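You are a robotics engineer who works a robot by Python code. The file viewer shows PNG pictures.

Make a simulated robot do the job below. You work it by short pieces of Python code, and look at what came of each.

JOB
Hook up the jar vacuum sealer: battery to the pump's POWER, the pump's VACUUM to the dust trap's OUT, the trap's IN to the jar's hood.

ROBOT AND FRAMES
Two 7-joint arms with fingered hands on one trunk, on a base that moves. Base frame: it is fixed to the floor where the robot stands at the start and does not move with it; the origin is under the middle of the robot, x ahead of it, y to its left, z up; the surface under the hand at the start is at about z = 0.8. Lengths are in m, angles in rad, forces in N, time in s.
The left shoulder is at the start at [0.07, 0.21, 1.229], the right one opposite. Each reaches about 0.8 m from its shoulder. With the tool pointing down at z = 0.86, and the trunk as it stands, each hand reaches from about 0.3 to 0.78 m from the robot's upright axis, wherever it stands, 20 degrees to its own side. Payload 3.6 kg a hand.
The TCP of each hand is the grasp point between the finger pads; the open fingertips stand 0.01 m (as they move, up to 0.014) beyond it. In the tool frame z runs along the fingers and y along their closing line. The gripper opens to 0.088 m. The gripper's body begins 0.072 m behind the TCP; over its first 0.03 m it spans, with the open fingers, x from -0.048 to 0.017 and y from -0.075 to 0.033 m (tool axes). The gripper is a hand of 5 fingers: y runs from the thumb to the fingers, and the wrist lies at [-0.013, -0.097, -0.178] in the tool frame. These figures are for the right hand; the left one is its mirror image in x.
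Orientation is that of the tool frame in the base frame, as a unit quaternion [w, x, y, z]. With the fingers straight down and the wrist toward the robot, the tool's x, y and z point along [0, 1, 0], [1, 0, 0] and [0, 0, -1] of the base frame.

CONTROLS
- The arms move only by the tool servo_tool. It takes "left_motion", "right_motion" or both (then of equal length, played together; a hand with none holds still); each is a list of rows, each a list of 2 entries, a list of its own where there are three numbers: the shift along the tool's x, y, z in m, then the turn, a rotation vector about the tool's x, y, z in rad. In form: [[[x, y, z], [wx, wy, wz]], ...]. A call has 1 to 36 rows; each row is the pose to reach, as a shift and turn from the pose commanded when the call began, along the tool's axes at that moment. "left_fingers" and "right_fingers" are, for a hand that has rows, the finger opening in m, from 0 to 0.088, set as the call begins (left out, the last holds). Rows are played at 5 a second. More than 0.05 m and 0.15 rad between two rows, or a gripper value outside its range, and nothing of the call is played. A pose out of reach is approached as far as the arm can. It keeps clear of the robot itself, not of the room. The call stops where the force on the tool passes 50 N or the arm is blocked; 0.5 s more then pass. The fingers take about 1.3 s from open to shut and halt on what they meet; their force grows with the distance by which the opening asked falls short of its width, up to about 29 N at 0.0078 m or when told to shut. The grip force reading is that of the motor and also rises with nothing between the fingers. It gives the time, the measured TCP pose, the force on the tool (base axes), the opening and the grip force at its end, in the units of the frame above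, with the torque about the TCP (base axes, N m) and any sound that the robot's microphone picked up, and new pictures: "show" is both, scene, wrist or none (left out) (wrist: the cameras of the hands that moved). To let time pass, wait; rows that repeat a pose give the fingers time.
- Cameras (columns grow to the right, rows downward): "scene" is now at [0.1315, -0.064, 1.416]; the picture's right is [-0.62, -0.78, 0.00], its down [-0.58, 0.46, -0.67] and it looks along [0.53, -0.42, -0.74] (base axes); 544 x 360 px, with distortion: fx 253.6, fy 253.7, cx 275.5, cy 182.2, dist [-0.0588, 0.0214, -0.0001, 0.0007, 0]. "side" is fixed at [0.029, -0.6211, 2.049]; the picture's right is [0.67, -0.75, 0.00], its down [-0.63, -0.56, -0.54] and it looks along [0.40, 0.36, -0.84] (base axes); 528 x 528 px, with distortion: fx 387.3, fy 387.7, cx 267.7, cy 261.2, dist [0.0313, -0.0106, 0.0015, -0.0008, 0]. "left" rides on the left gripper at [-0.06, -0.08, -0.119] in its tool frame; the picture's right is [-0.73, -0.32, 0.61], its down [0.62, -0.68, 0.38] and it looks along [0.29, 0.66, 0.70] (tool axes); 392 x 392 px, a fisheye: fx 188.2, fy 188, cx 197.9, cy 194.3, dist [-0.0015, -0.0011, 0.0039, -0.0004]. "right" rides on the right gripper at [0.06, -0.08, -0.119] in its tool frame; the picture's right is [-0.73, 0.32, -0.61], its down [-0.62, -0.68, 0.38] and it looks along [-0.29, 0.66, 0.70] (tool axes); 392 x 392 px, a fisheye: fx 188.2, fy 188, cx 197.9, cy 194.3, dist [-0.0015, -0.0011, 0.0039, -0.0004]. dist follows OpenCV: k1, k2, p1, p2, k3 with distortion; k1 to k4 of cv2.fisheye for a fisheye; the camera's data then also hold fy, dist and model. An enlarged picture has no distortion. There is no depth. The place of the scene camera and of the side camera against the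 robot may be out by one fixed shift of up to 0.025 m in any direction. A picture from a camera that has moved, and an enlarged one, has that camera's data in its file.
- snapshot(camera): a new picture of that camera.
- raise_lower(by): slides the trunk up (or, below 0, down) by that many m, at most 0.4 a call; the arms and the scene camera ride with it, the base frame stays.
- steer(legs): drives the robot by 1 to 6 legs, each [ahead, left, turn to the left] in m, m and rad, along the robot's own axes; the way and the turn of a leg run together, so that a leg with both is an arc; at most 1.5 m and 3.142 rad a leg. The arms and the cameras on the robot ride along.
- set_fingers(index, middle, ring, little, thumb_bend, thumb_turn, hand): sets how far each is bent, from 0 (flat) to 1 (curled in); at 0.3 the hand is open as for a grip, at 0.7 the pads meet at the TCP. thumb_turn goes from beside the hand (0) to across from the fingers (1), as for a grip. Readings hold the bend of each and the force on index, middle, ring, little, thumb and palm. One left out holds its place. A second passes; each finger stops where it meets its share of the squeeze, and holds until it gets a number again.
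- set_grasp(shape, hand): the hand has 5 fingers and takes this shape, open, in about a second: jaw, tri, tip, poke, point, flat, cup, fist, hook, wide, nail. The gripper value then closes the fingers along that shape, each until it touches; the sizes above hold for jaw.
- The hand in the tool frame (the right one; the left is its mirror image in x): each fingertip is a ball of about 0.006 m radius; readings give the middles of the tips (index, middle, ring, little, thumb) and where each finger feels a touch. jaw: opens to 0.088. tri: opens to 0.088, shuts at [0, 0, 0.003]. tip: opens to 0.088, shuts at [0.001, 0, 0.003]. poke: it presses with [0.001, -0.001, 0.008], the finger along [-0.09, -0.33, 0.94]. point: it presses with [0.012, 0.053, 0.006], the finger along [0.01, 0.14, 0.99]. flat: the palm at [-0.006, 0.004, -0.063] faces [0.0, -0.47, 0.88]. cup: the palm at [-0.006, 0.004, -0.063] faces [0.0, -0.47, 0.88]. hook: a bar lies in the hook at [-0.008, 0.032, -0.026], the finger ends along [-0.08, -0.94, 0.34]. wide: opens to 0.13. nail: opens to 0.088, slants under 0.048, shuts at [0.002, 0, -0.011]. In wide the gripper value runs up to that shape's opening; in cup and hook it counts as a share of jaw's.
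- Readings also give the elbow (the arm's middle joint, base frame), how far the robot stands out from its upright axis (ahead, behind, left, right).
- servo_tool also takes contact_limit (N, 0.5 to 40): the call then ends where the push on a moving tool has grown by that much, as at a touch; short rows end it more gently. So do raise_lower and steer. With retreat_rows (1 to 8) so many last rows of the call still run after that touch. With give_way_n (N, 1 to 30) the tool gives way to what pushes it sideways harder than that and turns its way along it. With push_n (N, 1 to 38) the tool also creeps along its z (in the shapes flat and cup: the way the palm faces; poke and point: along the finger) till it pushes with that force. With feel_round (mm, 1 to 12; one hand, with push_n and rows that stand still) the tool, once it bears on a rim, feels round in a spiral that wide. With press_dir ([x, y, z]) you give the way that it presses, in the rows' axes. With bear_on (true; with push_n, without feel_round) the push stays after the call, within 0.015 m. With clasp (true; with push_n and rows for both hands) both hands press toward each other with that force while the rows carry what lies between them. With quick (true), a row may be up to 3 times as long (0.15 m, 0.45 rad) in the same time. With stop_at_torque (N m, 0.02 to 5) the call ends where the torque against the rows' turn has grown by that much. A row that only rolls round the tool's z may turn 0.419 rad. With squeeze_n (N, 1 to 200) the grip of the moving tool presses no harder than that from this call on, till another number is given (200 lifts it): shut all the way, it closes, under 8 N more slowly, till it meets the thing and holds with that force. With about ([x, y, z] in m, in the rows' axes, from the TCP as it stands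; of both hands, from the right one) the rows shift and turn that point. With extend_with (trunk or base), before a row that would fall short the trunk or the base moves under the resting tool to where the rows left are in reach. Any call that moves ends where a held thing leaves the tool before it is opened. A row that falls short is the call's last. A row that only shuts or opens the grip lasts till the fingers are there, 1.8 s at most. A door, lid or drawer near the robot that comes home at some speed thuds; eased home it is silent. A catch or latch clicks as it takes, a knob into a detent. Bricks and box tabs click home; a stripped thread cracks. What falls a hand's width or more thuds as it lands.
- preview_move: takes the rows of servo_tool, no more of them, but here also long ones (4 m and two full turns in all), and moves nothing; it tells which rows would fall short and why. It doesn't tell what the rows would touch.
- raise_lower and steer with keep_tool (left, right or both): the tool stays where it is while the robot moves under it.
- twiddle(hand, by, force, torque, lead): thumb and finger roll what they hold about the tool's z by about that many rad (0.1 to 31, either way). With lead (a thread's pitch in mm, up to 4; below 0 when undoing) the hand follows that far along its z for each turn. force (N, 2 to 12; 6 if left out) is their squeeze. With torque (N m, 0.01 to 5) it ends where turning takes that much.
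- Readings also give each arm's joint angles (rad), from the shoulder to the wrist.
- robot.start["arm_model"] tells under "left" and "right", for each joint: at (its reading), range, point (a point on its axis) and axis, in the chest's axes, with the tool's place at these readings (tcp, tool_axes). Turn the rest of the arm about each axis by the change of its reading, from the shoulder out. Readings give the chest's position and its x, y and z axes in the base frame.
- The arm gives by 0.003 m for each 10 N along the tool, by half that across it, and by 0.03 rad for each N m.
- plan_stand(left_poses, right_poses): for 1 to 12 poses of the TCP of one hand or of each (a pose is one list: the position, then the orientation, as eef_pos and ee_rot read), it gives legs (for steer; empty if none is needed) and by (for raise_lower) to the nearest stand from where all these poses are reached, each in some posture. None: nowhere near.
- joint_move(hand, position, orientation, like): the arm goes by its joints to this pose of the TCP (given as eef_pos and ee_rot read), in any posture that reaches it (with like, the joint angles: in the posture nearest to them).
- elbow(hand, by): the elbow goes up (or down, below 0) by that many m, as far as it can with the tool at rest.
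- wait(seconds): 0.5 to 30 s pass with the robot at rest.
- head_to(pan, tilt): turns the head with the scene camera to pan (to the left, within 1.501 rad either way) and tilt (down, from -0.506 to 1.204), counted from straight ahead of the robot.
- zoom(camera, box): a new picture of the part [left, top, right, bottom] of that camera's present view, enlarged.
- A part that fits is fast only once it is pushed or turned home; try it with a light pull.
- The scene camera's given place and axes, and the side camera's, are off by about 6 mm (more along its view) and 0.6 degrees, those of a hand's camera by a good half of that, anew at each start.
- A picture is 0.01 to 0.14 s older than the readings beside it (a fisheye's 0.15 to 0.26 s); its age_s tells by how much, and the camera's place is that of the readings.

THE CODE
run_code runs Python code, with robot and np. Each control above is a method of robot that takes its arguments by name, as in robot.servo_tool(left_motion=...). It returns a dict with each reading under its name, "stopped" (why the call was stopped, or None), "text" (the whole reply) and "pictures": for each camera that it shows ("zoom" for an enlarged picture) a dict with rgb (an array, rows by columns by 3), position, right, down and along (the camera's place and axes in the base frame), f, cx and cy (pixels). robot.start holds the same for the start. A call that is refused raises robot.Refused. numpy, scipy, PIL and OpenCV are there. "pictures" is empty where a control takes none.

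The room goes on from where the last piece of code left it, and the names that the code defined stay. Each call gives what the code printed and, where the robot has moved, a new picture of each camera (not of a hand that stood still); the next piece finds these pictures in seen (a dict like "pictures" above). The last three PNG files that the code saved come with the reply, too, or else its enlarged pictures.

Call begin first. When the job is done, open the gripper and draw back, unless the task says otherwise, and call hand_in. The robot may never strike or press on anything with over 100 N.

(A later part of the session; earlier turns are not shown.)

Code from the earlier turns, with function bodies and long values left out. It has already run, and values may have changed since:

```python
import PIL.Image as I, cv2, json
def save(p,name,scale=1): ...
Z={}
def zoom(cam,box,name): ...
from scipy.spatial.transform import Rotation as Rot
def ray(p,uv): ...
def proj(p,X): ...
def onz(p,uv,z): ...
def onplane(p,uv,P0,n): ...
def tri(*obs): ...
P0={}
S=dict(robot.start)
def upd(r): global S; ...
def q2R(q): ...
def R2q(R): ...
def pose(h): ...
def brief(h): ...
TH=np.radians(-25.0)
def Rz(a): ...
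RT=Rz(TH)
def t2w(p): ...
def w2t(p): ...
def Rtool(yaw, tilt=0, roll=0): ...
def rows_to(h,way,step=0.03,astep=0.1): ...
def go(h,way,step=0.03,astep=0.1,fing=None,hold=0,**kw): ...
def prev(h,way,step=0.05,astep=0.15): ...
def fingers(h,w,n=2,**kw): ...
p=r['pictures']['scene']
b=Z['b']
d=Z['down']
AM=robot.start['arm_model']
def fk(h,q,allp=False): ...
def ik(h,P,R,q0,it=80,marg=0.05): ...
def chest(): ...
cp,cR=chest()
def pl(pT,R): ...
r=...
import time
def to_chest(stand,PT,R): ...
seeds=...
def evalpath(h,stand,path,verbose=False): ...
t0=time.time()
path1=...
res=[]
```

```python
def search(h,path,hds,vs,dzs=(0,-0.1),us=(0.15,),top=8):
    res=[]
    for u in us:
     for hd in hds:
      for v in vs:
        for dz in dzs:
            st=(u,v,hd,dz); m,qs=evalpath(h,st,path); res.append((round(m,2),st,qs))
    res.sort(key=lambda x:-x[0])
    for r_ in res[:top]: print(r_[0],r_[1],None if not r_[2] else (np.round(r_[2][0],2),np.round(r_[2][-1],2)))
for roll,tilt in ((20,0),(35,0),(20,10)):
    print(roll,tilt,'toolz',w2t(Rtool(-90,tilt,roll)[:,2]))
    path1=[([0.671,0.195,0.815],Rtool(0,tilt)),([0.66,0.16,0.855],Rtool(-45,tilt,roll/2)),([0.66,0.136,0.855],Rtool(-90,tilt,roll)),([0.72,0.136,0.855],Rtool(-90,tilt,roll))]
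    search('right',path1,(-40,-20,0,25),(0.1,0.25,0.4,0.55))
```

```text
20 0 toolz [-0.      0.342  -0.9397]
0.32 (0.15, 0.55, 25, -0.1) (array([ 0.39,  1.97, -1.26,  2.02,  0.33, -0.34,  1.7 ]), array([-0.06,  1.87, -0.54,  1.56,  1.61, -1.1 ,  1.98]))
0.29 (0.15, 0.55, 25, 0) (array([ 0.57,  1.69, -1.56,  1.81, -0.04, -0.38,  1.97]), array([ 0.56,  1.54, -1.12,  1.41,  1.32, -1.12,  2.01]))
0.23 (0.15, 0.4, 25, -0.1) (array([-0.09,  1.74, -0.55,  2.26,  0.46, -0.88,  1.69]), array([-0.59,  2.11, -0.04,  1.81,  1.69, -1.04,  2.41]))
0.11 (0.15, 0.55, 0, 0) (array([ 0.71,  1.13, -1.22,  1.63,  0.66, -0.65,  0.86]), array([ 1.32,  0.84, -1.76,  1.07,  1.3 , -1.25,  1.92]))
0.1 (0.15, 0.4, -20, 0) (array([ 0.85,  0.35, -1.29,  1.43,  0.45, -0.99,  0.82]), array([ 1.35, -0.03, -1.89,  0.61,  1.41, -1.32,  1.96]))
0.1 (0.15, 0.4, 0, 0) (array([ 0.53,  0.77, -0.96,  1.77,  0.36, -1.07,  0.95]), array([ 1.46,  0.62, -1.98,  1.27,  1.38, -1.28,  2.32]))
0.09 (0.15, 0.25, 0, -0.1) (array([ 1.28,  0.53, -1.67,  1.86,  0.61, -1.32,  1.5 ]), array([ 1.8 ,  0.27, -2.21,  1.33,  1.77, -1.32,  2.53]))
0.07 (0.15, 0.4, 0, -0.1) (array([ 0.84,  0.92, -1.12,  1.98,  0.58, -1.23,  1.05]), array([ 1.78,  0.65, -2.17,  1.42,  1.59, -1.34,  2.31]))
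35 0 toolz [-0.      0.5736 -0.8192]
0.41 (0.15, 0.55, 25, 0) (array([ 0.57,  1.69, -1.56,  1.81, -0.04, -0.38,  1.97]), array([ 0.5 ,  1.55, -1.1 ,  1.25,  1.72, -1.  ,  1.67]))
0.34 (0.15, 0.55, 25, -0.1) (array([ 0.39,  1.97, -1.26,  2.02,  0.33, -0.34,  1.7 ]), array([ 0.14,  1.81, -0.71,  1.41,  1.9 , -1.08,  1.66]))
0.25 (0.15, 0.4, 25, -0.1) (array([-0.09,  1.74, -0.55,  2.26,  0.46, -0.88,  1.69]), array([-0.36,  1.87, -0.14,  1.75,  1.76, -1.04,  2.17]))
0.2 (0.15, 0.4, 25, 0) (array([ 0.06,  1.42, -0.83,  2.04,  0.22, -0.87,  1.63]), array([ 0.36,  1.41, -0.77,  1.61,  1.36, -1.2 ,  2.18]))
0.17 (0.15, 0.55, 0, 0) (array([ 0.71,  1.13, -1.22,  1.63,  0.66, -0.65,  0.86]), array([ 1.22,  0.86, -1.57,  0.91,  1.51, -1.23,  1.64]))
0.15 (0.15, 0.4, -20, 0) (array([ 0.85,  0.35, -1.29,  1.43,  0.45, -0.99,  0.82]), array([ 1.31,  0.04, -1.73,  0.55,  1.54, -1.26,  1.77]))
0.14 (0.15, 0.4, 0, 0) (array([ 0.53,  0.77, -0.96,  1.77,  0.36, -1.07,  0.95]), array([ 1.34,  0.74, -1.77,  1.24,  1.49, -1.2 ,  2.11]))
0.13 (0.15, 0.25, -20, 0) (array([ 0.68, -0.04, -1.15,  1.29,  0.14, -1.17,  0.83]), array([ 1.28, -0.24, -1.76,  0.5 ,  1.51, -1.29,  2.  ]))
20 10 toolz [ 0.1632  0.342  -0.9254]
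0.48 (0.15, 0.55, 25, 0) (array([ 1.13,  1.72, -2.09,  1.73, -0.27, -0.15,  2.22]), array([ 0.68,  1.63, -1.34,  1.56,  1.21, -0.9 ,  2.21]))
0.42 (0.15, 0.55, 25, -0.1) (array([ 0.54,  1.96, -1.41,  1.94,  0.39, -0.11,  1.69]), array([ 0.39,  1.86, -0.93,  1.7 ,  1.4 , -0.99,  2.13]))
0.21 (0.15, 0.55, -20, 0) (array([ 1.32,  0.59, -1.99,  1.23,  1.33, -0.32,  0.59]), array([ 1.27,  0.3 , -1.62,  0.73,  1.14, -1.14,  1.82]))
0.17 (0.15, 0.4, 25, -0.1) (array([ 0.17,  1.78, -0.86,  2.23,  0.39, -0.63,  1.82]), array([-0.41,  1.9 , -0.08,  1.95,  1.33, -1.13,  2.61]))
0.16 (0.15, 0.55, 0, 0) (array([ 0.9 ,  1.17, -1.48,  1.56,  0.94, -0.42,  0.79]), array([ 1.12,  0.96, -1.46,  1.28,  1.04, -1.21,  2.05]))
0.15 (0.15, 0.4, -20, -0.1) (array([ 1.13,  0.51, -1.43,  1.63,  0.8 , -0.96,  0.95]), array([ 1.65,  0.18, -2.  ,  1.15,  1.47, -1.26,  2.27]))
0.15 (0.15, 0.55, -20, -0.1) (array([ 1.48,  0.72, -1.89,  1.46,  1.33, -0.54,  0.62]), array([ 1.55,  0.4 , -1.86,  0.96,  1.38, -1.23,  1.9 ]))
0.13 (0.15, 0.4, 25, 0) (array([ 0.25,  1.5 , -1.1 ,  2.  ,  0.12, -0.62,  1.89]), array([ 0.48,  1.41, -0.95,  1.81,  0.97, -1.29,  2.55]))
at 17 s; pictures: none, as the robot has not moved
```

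```python
p,R=pose('left')
way=[([0.45,0.2,1.14],R),([0.36,0.40,1.12],R)]
prev('left',way)
r=go('left',way,step=0.035); brief('left'); print(S['left_joint angles'],S['left_elbow'],S['stands out'])
upd(robot.set_grasp(shape='tri',hand='left'))
path1=[([0.671,0.195,0.815],Rtool(0,5)),([0.66,0.16,0.855],Rtool(-45,5,10)),([0.66,0.136,0.855],Rtool(-90,5,20)),([0.72,0.136,0.855],Rtool(-90,5,20))]
search('right',path1,(15,25,35,45),(0.4,0.45,0.5,0.55),dzs=(0,-0.05),top=16)
```

```text
every row is in reach
left fingertips at the last pose, as now bent (base frame): [[0.408, 0.395, 1.117], [0.409, 0.409, 1.116], [0.409, 0.423, 1.119], [0.407, 0.436, 1.135], [0.309, 0.4, 1.118]]
left T [0.156  0.5156 1.1185] F [-0.1, 0.0, -0.2] M [-0.02, 0.01, 0.0] w 0.0877 g 0.1 stop None
[2.117, 1.911, -1.733, 2.342, 1.414, -1.365, 0.445] [0.0074, 0.5079, 1.1859] [0.423, 0.267, 0.573, 0.517]
0.47 (0.15, 0.55, 35, -0.05) (array([ 1.13,  2.06, -2.06,  1.89,  0.18, -0.19,  1.7 ]), array([ 0.62,  1.91, -1.42,  1.6 ,  1.5 , -0.84,  2.06]))
0.41 (0.15, 0.55, 25, 0) (array([ 0.75,  1.7 , -1.74,  1.77, -0.16, -0.27,  2.12]), array([ 0.59,  1.59, -1.21,  1.49,  1.28, -1.  ,  2.1 ]))
0.41 (0.15, 0.45, 35, 0) (array([ 0.83,  1.76, -1.9 ,  1.99, -0.2 , -0.54,  2.26]), array([ 0.72,  1.73, -1.45,  1.75,  1.23, -0.98,  2.43]))
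0.41 (0.15, 0.5, 35, -0.05) (array([ 1.02,  2.  , -1.97,  2.02,  0.06, -0.35,  1.9 ]), array([ 0.67,  1.89, -1.38,  1.73,  1.38, -0.95,  2.23]))
0.35 (0.15, 0.5, 35, 0) (array([ 1.18,  1.87, -2.22,  1.89, -0.22, -0.37,  2.17]), array([ 0.73,  1.78, -1.52,  1.65,  1.31, -0.88,  2.29]))
0.34 (0.15, 0.55, 25, -0.05) (array([ 0.65,  1.83, -1.56,  1.89,  0.16, -0.25,  1.81]), array([ 0.44,  1.7 , -0.99,  1.58,  1.35, -1.07,  2.08]))
0.32 (0.15, 0.45, 35, -0.05) (array([ 0.84,  1.91, -1.8 ,  2.12,  0.03, -0.51,  2.01]), array([ 0.66,  1.84, -1.3 ,  1.83,  1.3 , -1.06,  2.38]))
0.32 (0.15, 0.45, 45, -0.05) (array([ 1.18,  2.18, -2.16,  2.11,  0.01, -0.42,  1.92]), array([ 0.78,  2.04, -1.61,  1.85,  1.37, -0.88,  2.36]))
0.31 (0.15, 0.5, 25, 0) (array([ 0.52,  1.65, -1.47,  1.88, -0.02, -0.42,  2.  ]), array([ 0.59,  1.55, -1.15,  1.6 ,  1.19, -1.11,  2.25]))
0.3 (0.15, 0.5, 45, -0.05) (array([ 1.25,  2.27, -2.2 ,  1.99,  0.12, -0.26,  1.73]), array([ 0.72,  2.07, -1.66,  1.73,  1.49, -0.75,  2.18]))
0.28 (0.15, 0.4, 45, 0) (array([ 1.05,  1.87, -2.21,  2.08, -0.26, -0.64,  2.36]), array([ 0.86,  1.87, -1.7 ,  1.85,  1.21, -0.92,  2.58]))
0.27 (0.15, 0.4, 35, 0) (array([ 0.63,  1.67, -1.66,  2.07, -0.08, -0.69,  2.19]), array([ 0.66,  1.66, -1.33,  1.82,  1.17, -1.09,  2.56]))
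0.26 (0.15, 0.55, 45, -0.05) (array([ 1.26,  2.3 , -2.22,  1.84,  0.24, -0.09,  1.58]), array([ 0.61,  2.06, -1.7 ,  1.58,  1.71, -0.61,  1.95]))
0.25 (0.15, 0.4, 35, -0.05) (array([ 0.66,  1.81, -1.59,  2.19,  0.09, -0.68,  2.03]), array([ 0.6 ,  1.76, -1.17,  1.9 ,  1.26, -1.16,  2.52]))
0.23 (0.15, 0.5, 25, -0.05) (array([ 0.47,  1.79, -1.35,  2.  ,  0.17, -0.42,  1.85]), array([ 0.45,  1.64, -0.92,  1.69,  1.26, -1.18,  2.22]))
0.23 (0.15, 0.4, 45, -0.05) (array([ 1.03,  2.04, -2.05,  2.2 , -0.04, -0.6 ,  2.09]), array([ 0.79,  1.99, -1.53,  1.94,  1.3 , -0.99,  2.51]))
at 21 s; pictures: scene, left, side
```

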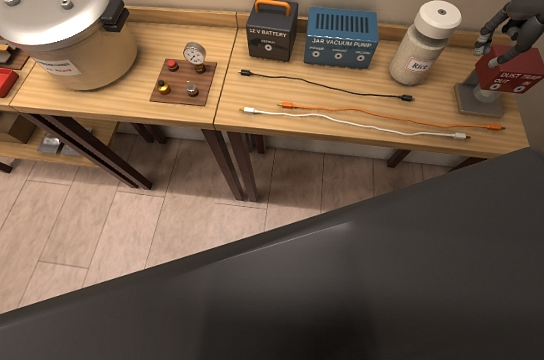

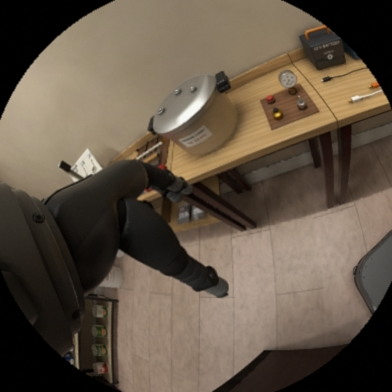

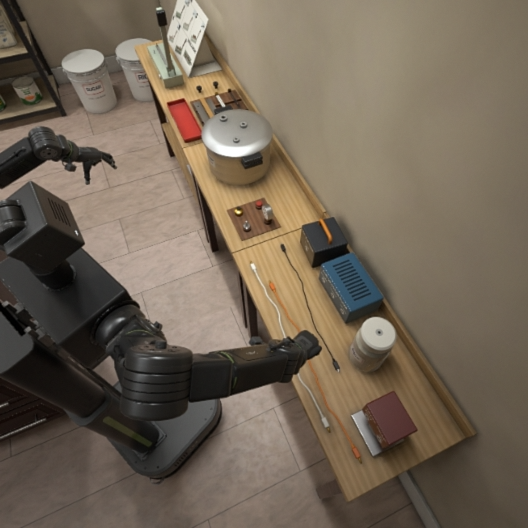

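```python
sd=seen['side']; lf=seen['left']
for uv in [(0,445),(40,430),(65,405)]: print(uv,w2t(onz(sd,uv,0.0)))
for uv in [(268,350),(335,350),(222,385)]: print(uv,w2t(onz(lf,uv,0.85)))
r=upd(robot.head_to(pan=1.3,tilt=0.8)); save(r['pictures']['scene'],'a.png',2)
r=upd(robot.head_to(pan=-1.4,tilt=0.8)); save(r['pictures']['scene'],'b.png',2)
```

```text
(0, 445) [-0.7687  0.2111  0.    ]
(40, 430) [-0.5905  0.2041  0.    ]
(65, 405) [-0.4659  0.2754  0.    ]
(268, 350) [-0.0354  0.5464  0.85  ]
(335, 350) [-0.0429  0.4119  0.85  ]
(222, 385) [-0.1464  0.6512  0.85  ]
at 26 s; pictures: scene, side, a.png, b.png
```

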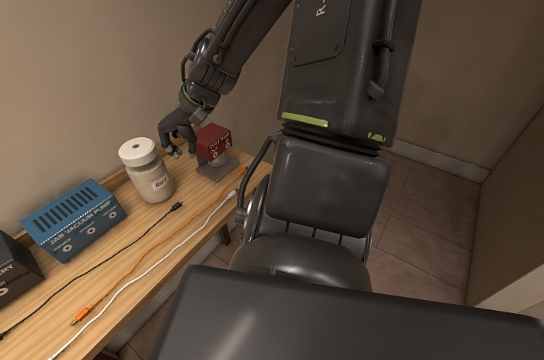

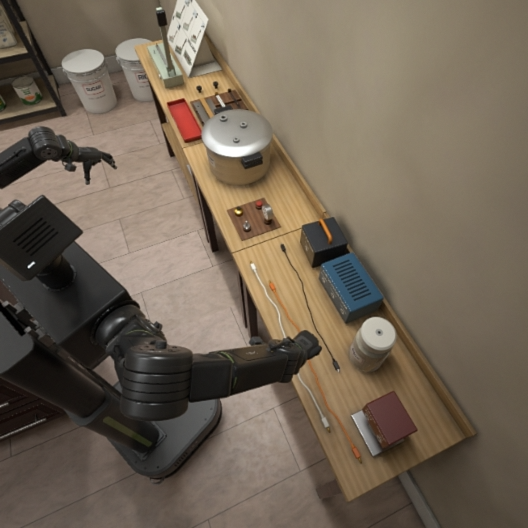

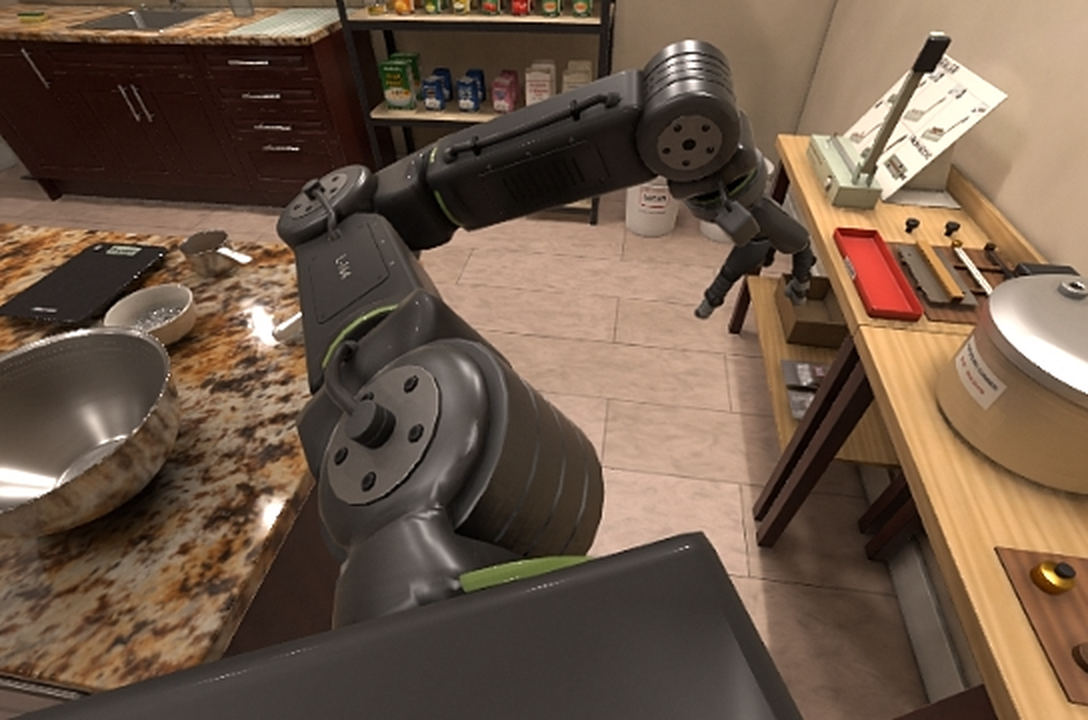

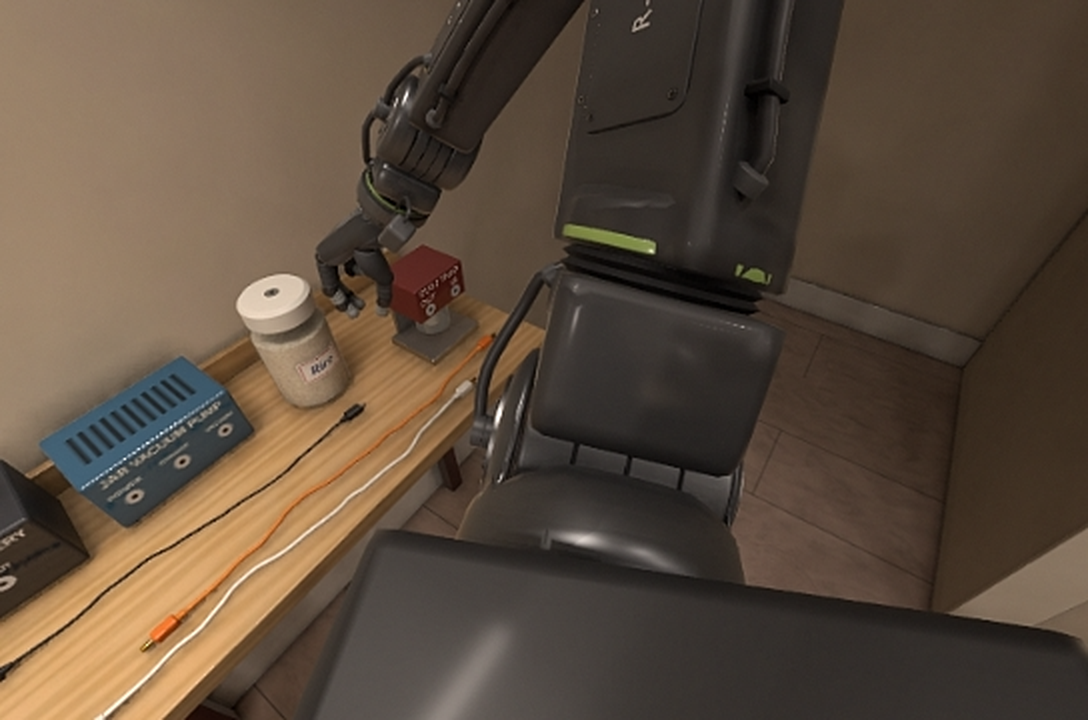

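```python
pr=seen['scene']
for uv in [(482,183),(466,305),(390,152)]: print('wall',uv,w2t(onz(pr,uv,0.0)))
r=upd(robot.head_to(pan=1.3,tilt=0.8)); pI=r['pictures']['scene']
for uv in [(115,312),(152,240),(50,345),(0,338),(140,122),(0,112)]: print(uv,w2t(onz(pI,uv,0.9)),w2t(onz(pI,uv,0.8)))
for uv in [(382,273),(435,279),(367,165)]: print('leg',w2t(onz(pI,uv,0.0)))
r=upd(robot.head_to(pan=1.5,tilt=1.2)); pI2=r['pictures']['scene']; save(pI2,'a.png',2)
zoom('side',[0,330,130,460],'b')
```

```text
wall (482, 183) [-0.4731 -2.1358  0.    ]
wall (466, 305) [-0.4889 -1.0233  0.    ]
wall (390, 152) [ 0.2662 -2.0913  0.    ]
(115, 312) [-0.3055  0.2208  0.9   ] [-0.3699  0.2397  0.8   ]
(152, 240) [-0.3124  0.3838  0.9   ] [-0.3781  0.434   0.8   ]
(50, 345) [-0.3894  0.1488  0.9   ] [-0.4699  0.1538  0.8   ]
(0, 338) [-0.4884  0.1436  0.9   ] [-0.588   0.1476  0.8   ]
(140, 122) [-0.6176  0.8506  0.9   ] [-0.742   0.9906  0.8   ]
(0, 112) [-1.2517  0.8319  0.9   ] [-1.4981  0.9683  0.8   ]
leg [0.5373 0.855  0.    ]
leg [0.841  0.8641 0.    ]
leg [0.525  1.8093 0.    ]
at 30 s; pictures: scene, side, a.png, b.png
```

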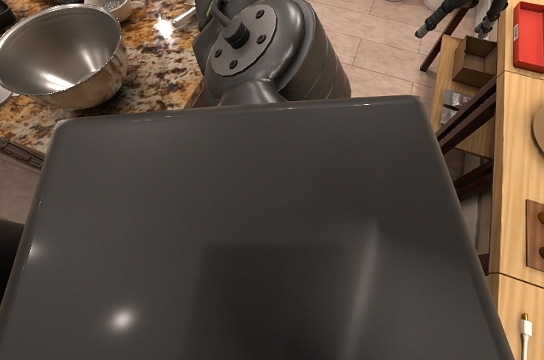

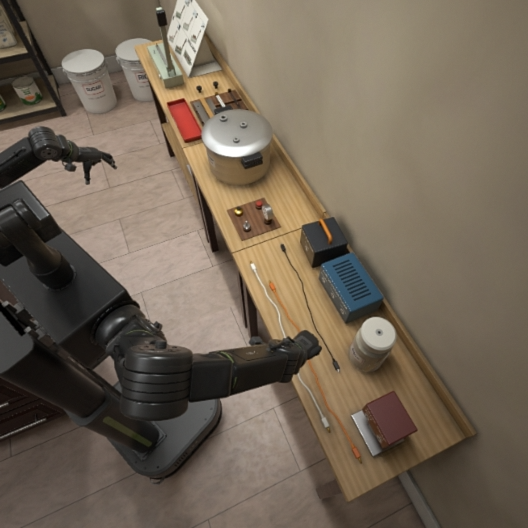

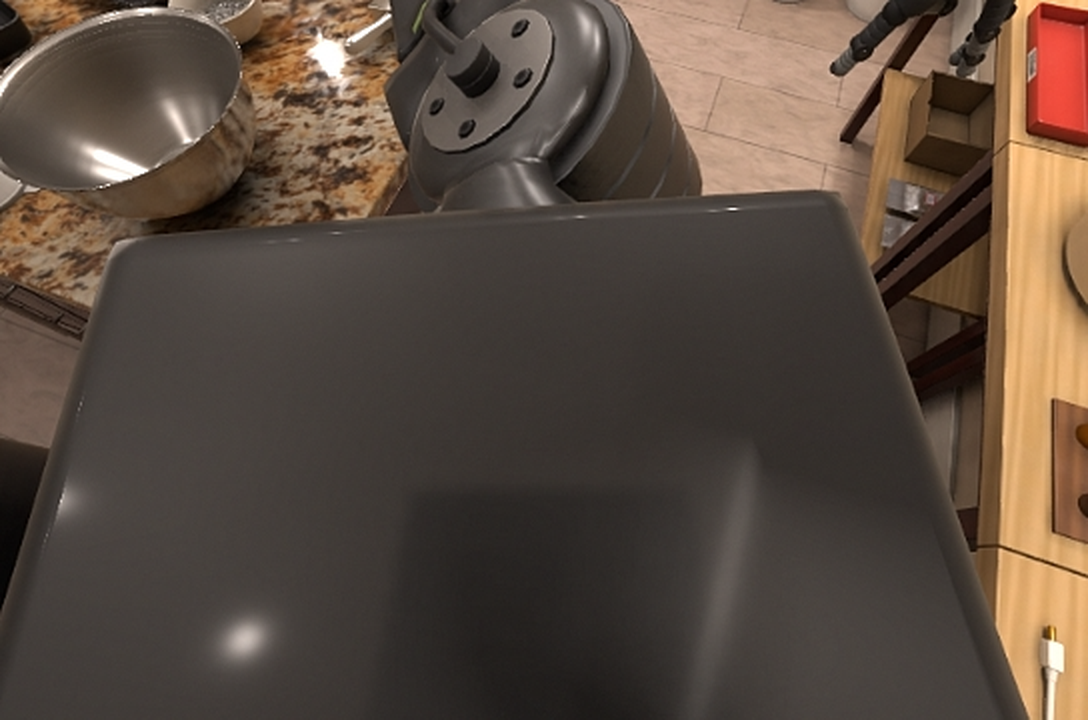

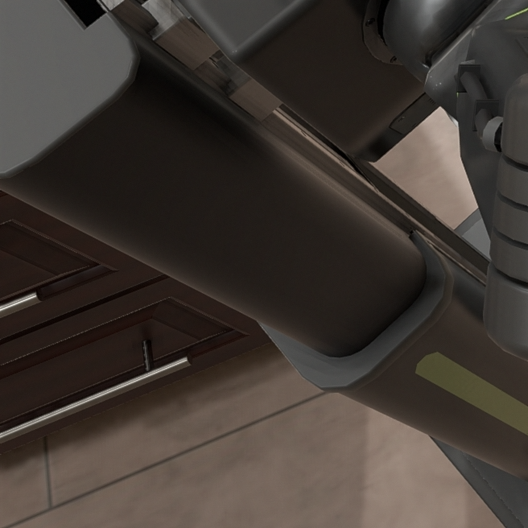

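```python
def stand():
    x,y,hd=S['robot x, y, heading']; p=w2t([x,y,0]); return (round(p[0],4),round(p[1],4),round(np.degrees(hd-TH),2),round(S['chest position'][2]-1.229,3))
def drive(u,v,**kw):
    x,y,hd=S['robot x, y, heading']; d=Rz(hd).T@(t2w([u,v,0])-np.array([x,y,0]))
    r=upd(robot.steer(legs=[[float(d[0]),float(d[1]),0.0]],**kw)); print('stand',stand(),r['stopped']); return r
def turn(hdeg,**kw):
    x,y,hd=S['robot x, y, heading']; r=upd(robot.steer(legs=[[0,0,float(np.radians(hdeg)+TH-hd)]],**kw)); print('stand',stand(),r['stopped']); return r
upd(robot.head_to(pan=-1.0,tilt=0.8))
drive(0.12,0.05); drive(0.14,0.52); turn(30)
brief('right'); brief('left')
```

```text
stand (np.float64(0.1216), np.float64(0.0516), np.float64(25.11), -0.0) None
stand (np.float64(0.1406), np.float64(0.5198), np.float64(24.94), 0.0) None
stand (np.float64(0.1453), np.float64(0.5189), np.float64(30.21), 0.0) None
right T [0.6596 0.2913 1.0881] F [0.6, 0.1, -0.8] M [-0.02, -0.02, -0.01] w 0.0166 g 0.0 stop None
left T [0.255  1.0449 1.118 ] F [-0.2, 0.4, -1.0] M [0.03, -0.02, -0.01] w 0.0865 g 0.0 stop None
at 39 s; pictures: scene, right, left, side
```

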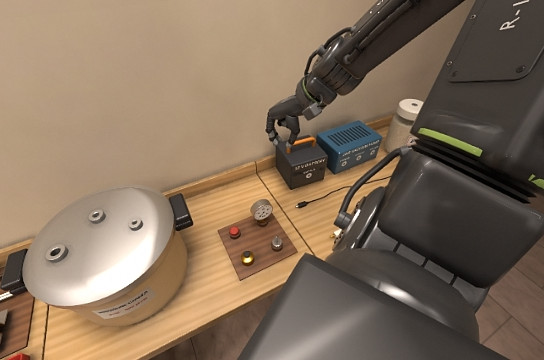

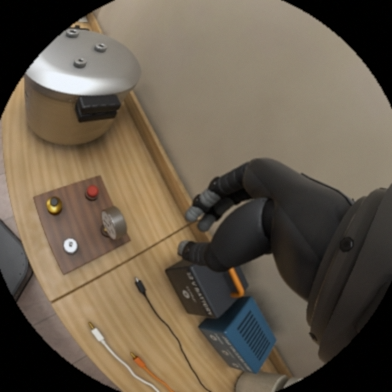

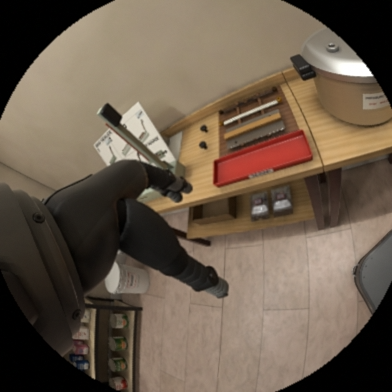

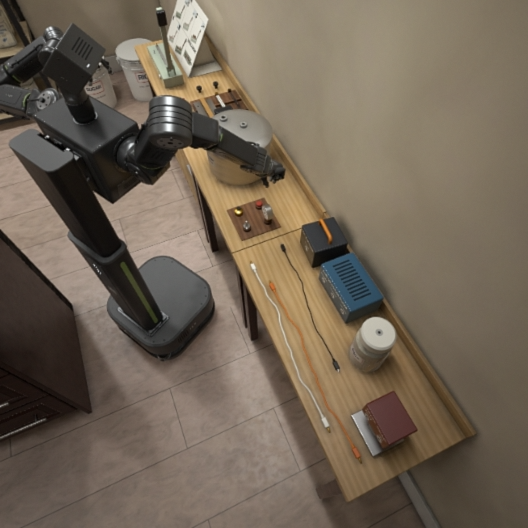

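```python
OBS=[]  # (cam, pic, handpose, name, uv)
def snap(cam): 
    r=robot.snapshot(camera=cam); return r['pictures'][cam]
def look(cam,XT,half=33,name=None,base=None):
    p=base if base is not None else snap(cam)
    u,v=proj(p,t2w(XT)); H,W=p['rgb'].shape[:2]
    hw=half*(W/H if cam=='scene' else 1)
    u=min(max(u,hw),W-hw); v=min(max(v,half),H-half)
    r=robot.zoom(camera=cam,box=[float(u-hw),float(v-half),float(u+hw),float(v+half)]); z=r['pictures']['zoom']
    z['cam']=cam; z['hp']=pose(cam) if cam in('left','right') else None; z['stand']=S['robot x, y, heading']
    if name: Z[name]=z
    return z
def sheet(names,fn,cols=3,scale=1):
    ims=[np.asarray(Z[n]['rgb']).astype(np.uint8) if isinstance(n,str) else n for n in names]
    H=max(i.shape[0] for i in ims);W=max(i.shape[1] for i in ims); rows=(len(ims)+cols-1)//cols
    out=np.zeros((rows*H,min(cols,len(ims))*W,3),np.uint8)
    for k,i in enumerate(ims): out[k//cols*H:k//cols*H+i.shape[0],k%cols*W:k%cols*W+i.shape[1]]=i
    im=I.fromarray(out)
    if scale!=1: im=im.resize((int(im.width*scale),int(im.height*scale)),I.LANCZOS)
    im.save(fn)
def goT(h,way,**kw):
    r=go(h,[(t2w(p),R) for p,R in way],**kw); brief(h); return r
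def prevT(h,way,**kw): return prev(h,[(t2w(p),R) for p,R in way],**kw)
way=[([0.60,0.2,1.05],Rtool(10,5)),([0.62,0.10,0.92],Rtool(0,5))]
prevT('right',way)
goT('right',way,fing=0.045); print(S['right_joint angles'])
G={k:w2t(v)-np.array([0,0,0.01]) for k,v in P0.items()}
upd(robot.wait(seconds=0.5))
b=snap('right')
for k in ['bat','power','exh','vac','blkL','orL','whL']: z=look('right',G[k],name='v1'+k,base=b)
print({k:v for k,v in z.items() if k!='rgb'},z['rgb'].shape)
sheet(['v1'+k for k in ['bat','power','exh','blkL','orL','whL']],'a.png')
```

```text
every row is in reach
right fingertips at the last pose, as now bent (base frame): [[0.62, -0.173, 0.917], [0.614, -0.187, 0.915], [0.588, -0.194, 0.964], [0.583, -0.203, 0.969], [0.591, -0.168, 0.917]]
right T [0.6203 0.0957 0.9188] F [0.1, 0.9, 0.6] M [0.01, -0.02, -0.02] w 0.0435 g 0.0 stop None
[0.834, 2.169, -1.808, 1.904, 0.223, 0.007, 1.684]
{'position': array([ 0.5527, -0.0977,  1.0429]), 'right': array([-0.0338, -0.8384,  0.544 ]), 'down': array([-0.8688, -0.2444, -0.4307]), 'along': array([ 0.4941, -0.4872, -0.72  ]), 'f': 441.1, 'cx': 640.1, 'cy': -133.7, 'age_s': 0.188, 'cam': 'right', 'hp': (array([ 0.6027, -0.1753,  0.9188]), array([[ 0.4229,  0.9056,  0.0316],
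       [ 0.9024, -0.4241,  0.0769],
       [ 0.0831, -0.004 , -0.9965]])), 'stand': [0.351, 0.4089, 0.089]} (392, 392, 3)
at 42 s; pictures: scene, right, side, a.png
```

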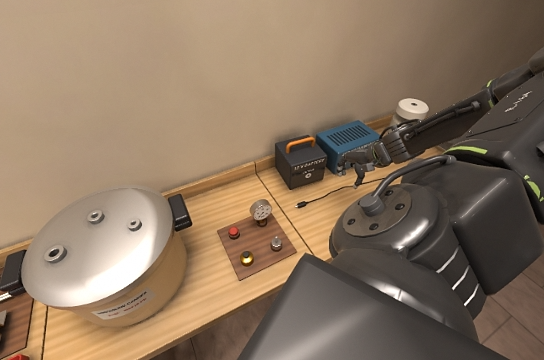

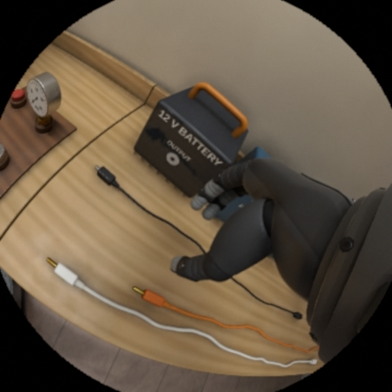

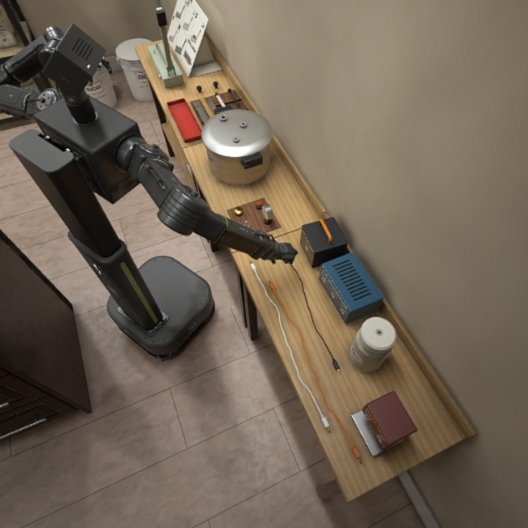

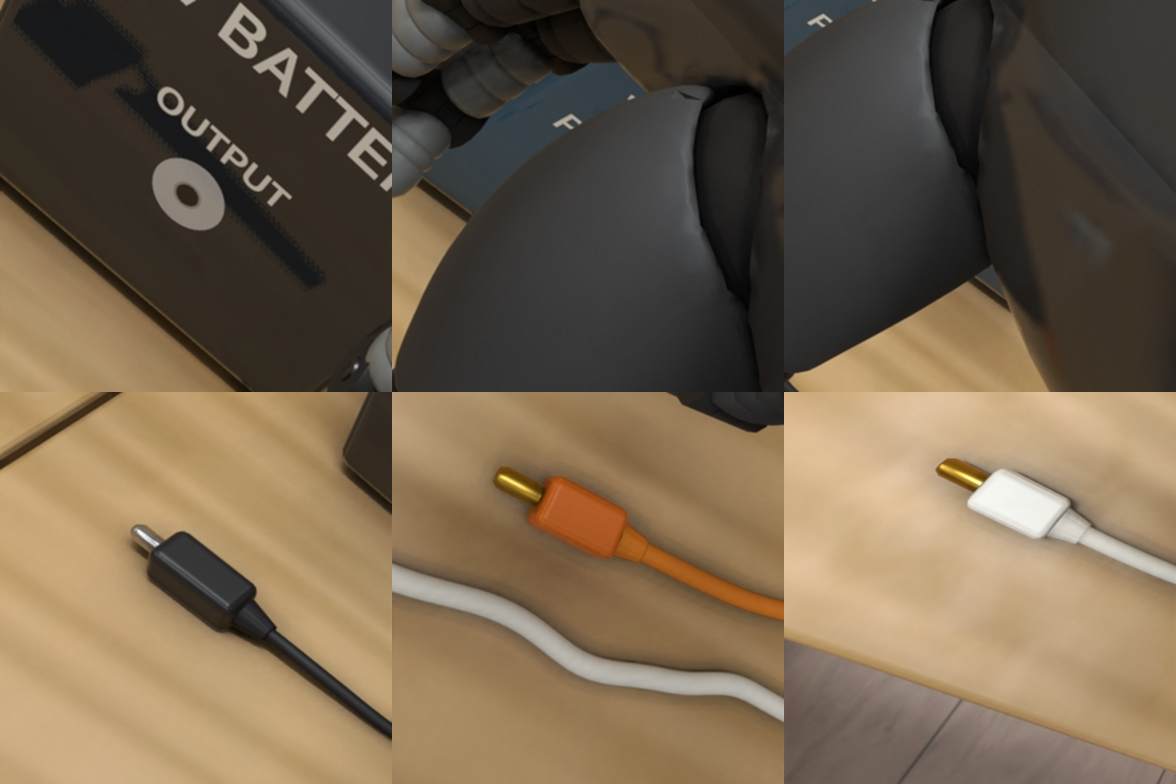

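```python
def ring(z,guess=None,dbg=None):
    im=np.asarray(z['rgb']).astype(np.uint8); g=cv2.GaussianBlur(im.min(axis=2),(0,0),0.8)
    H,W=g.shape; guess=np.array([W/2,H/2]) if guess is None else np.array(guess)
    best=None
    gs=cv2.resize(g,None,fx=3,fy=3,interpolation=cv2.INTER_CUBIC)
    cands=[]
    for t in range(50,200,10):
        cs,hi=cv2.findContours((gs>t).astype(np.uint8),cv2.RETR_CCOMP,cv2.CHAIN_APPROX_NONE)
        if hi is None: continue
        for c,h in zip(cs,hi[0]):
            if h[3]!=-1 or h[2]==-1 or len(c)<100: continue
            a=cv2.contourArea(c); e=cv2.fitEllipse(c); ea=np.pi*e[1][0]*e[1][1]/4
            if abs(a/ea-1)>0.006: continue
            k=h[2]; kids=[]
            while k!=-1: kids.append(cs[k]); k=hi[0][k][0]
            kid=max(kids,key=cv2.contourArea); ka=cv2.contourArea(kid)
            if not(0.02<ka/a<0.25) or len(kid)<5: continue
            ek=cv2.fitEllipse(kid)
            if np.linalg.norm(np.array(ek[0])-e[0])>0.15*min(e[1]): continue
            cands.append(((np.array(e[0])+0.5)/3-0.5,np.array(e[1])/3,(np.array(ek[0])+0.5)/3-0.5,np.array(ek[1])/3,(c[:,0]+0.5)/3-0.5,(kid[:,0]+0.5)/3-0.5))
    if not cands: return None
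    d=np.array([np.linalg.norm(c[0]-guess) for c in cands]); c0=cands[int(d.argmin())][0]
    sel=[c for c in cands if np.linalg.norm(c[0]-c0)<4]
    m=sel[len(sel)//2]
    return dict(uv=np.median([c[0] for c in sel],axis=0),size=m[1],huv=m[2],hsize=m[3],cont=m[4],hcont=m[5])
def ringobs(cam,keys,tag,half=33):
    b=snap(cam); ims=[]
    for k in keys:
        uv=proj(b,t2w(G[k])); H,W=b['rgb'].shape[:2]
        if not(20<uv[0]<W-20 and 20<uv[1]<H-20): continue
        z=look(cam,G[k],half=half,name=tag+k,base=b); gu=proj(z,t2w(G[k])); r=ring(z,gu)
        im=np.asarray(z['rgb']).astype(np.uint8).copy()
        if r is not None:
            off=np.linalg.norm(np.cross(ray(z,r['uv'])[1],t2w(G[k])-z['position']))
            if off<0.024:
                OBS.append((cam,z,k,r['uv'])); z['ring']=r; cv2.drawMarker(im,tuple(int(round(x)) for x in r['uv']),(255,0,0),0,12,1)
                print(tag,k,np.round(r['uv'],1),round(off,4),end=' | ')
        ims.append(im)
    print(); return ims
SK=['bat','power','exh','vac']
ims=ringobs('right',['bat'],'v1')
views=[([0.60,-0.06,0.92],Rtool(0,15)),([0.55,-0.05,0.90],Rtool(-30,25,10)),([0.52,0.08,0.92],Rtool(-60,25,20)),([0.56,0.22,0.95],Rtool(-80,25,20)),([0.54,0.1,0.95],Rtool(-80,25,20))]
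for v in views: prevT('right',[v])
```

```text
v1 bat [187.9 193.7] 0.0053 | 
every row is in reach
right fingertips at the last pose, as now bent (base frame): [[0.548, -0.312, 0.919], [0.543, -0.324, 0.915], [0.501, -0.334, 0.96], [0.495, -0.343, 0.962], [0.494, -0.294, 0.918]]
every row is in reach
right fingertips at the last pose, as now bent (base frame): [[0.502, -0.293, 0.896], [0.492, -0.3, 0.889], [0.448, -0.301, 0.934], [0.439, -0.307, 0.934], [0.461, -0.254, 0.903]]
every row is in reach
right fingertips at the last pose, as now bent (base frame): [[0.52, -0.17, 0.912], [0.508, -0.171, 0.905], [0.469, -0.16, 0.953], [0.458, -0.162, 0.953], [0.501, -0.118, 0.927]]
right hand would fall short: row 10 (row 10: joint 4 at its end (1 is at the shoulder); short by 0.012 m and 0.105 rad; the last pose is in reach with the trunk moved by 0.05 m; with extend_with the robot looks for a place from which the rows are in reach)
right fingertips at the last pose, as now bent (base frame): [[0.607, -0.063, 0.942], [0.595, -0.06, 0.936], [0.562, -0.036, 0.984], [0.551, -0.034, 0.984], [0.606, -0.008, 0.958]]
every row is in reach
right fingertips at the last pose, as now bent (base frame): [[0.538, -0.164, 0.942], [0.526, -0.16, 0.935], [0.493, -0.137, 0.983], [0.482, -0.134, 0.983], [0.537, -0.109, 0.958]]
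at 42 s; pictures: scene, side, 061_zoom.png
```

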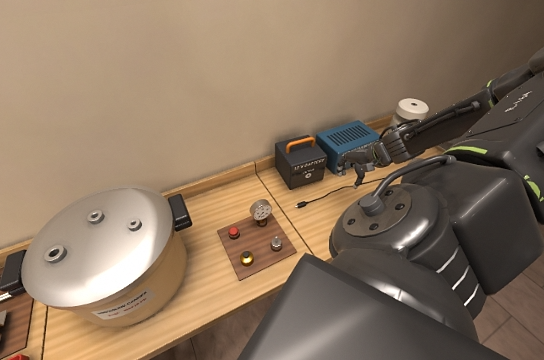

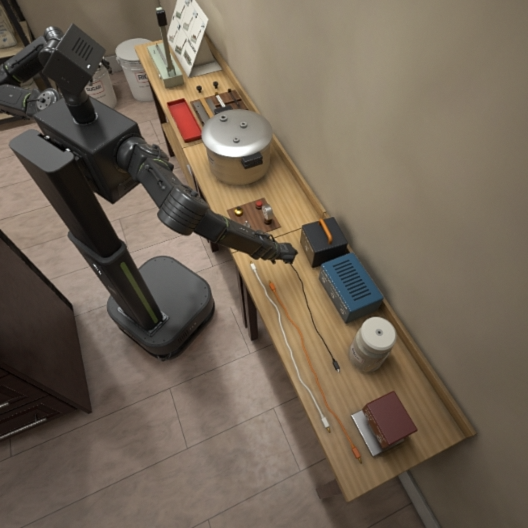

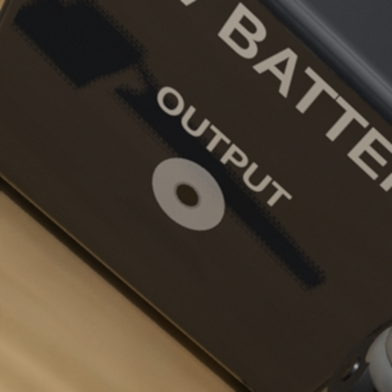

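```python
views=[([0.60,-0.06,0.92],Rtool(0,15)),([0.56,-0.05,0.90],Rtool(-30,25,10)),([0.55,0.05,0.92],Rtool(-60,20,20)),([0.56,0.08,0.95],Rtool(-80,20,20)),([0.63,0.03,0.90],Rtool(-35,5,10)),([0.64,0.10,0.98],Rtool(20,0,-10))]
allims=[]
for i,v in enumerate(views):
    goT('right',[v]); upd(robot.wait(seconds=0.6))
    allims+=ringobs('right',SK,'v%d'%(i+2))
    for k in ['blkL','orL','whL']: look('right',G[k],name='v%d'%(i+2)+k)
sheet(allims,'a.png',cols=6,scale=0.6)
sheet(['v%d'%i+'blkL' for i in range(2,8)],'b.png')
```

```text
right T [ 0.6018 -0.0582  0.9205] F [0.4, -0.6, 0.0] M [-0.02, 0.0, 0.02] w 0.0435 g 0.2 stop None
v2 bat [223.4 222.3] 0.0037 | v2 power [194.6 200.6] 0.0033 | 
right T [ 0.5588 -0.0495  0.9005] F [-0.1, 0.2, 0.7] M [0.03, -0.01, 0.01] w 0.0435 g 0.0 stop None
v3 bat [230.2 230. ] 0.0049 | v3 power [198.  221.2] 0.0056 | v3 exh [181.7 216.2] 0.0051 | v3 vac [166.1 219. ] 0.0044 | 
right T [0.5487 0.0501 0.9207] F [-0.5, 0.3, 0.5] M [0.02, 0.0, -0.01] w 0.0435 g 0.0 stop None
v4 bat [215.3 226.9] 0.0073 | v4 power [197.8 226.3] 0.006 | v4 exh [180.9 223.2] 0.0057 | v4 vac [167.8 228.9] 0.0044 | 
right T [0.5607 0.0805 0.9497] F [-0.3, 0.3, -0.6] M [-0.03, -0.01, 0.02] w 0.0435 g 0.2 stop None
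v5 bat [202.5 217.4] 0.0098 | v5 power [200.  232.3] 0.0079 | v5 exh [196.4 232.2] 0.0076 | v5 vac [188.1 229.5] 0.0062 | 
right T [0.6291 0.0285 0.8994] F [0.7, 0.3, 0.6] M [-0.03, 0.03, -0.02] w 0.0435 g 0.2 stop None
v6 bat [203.5 214. ] 0.0081 | v6 power [174.8 201.5] 0.0058 | v6 exh [164.3 204.5] 0.0053 | 
right T [0.6422 0.0994 0.9799] F [-0.4, 0.4, -0.3] M [0.06, 0.03, 0.05] w 0.0435 g 0.1 stop None
v7 bat [199.8 178. ] 0.0041 | v7 exh [169.4 160.6] 0.0029 | v7 vac [164.9 153.3] 0.0018 |
at 57 s; pictures: scene, right, side, a.png, b.png
```

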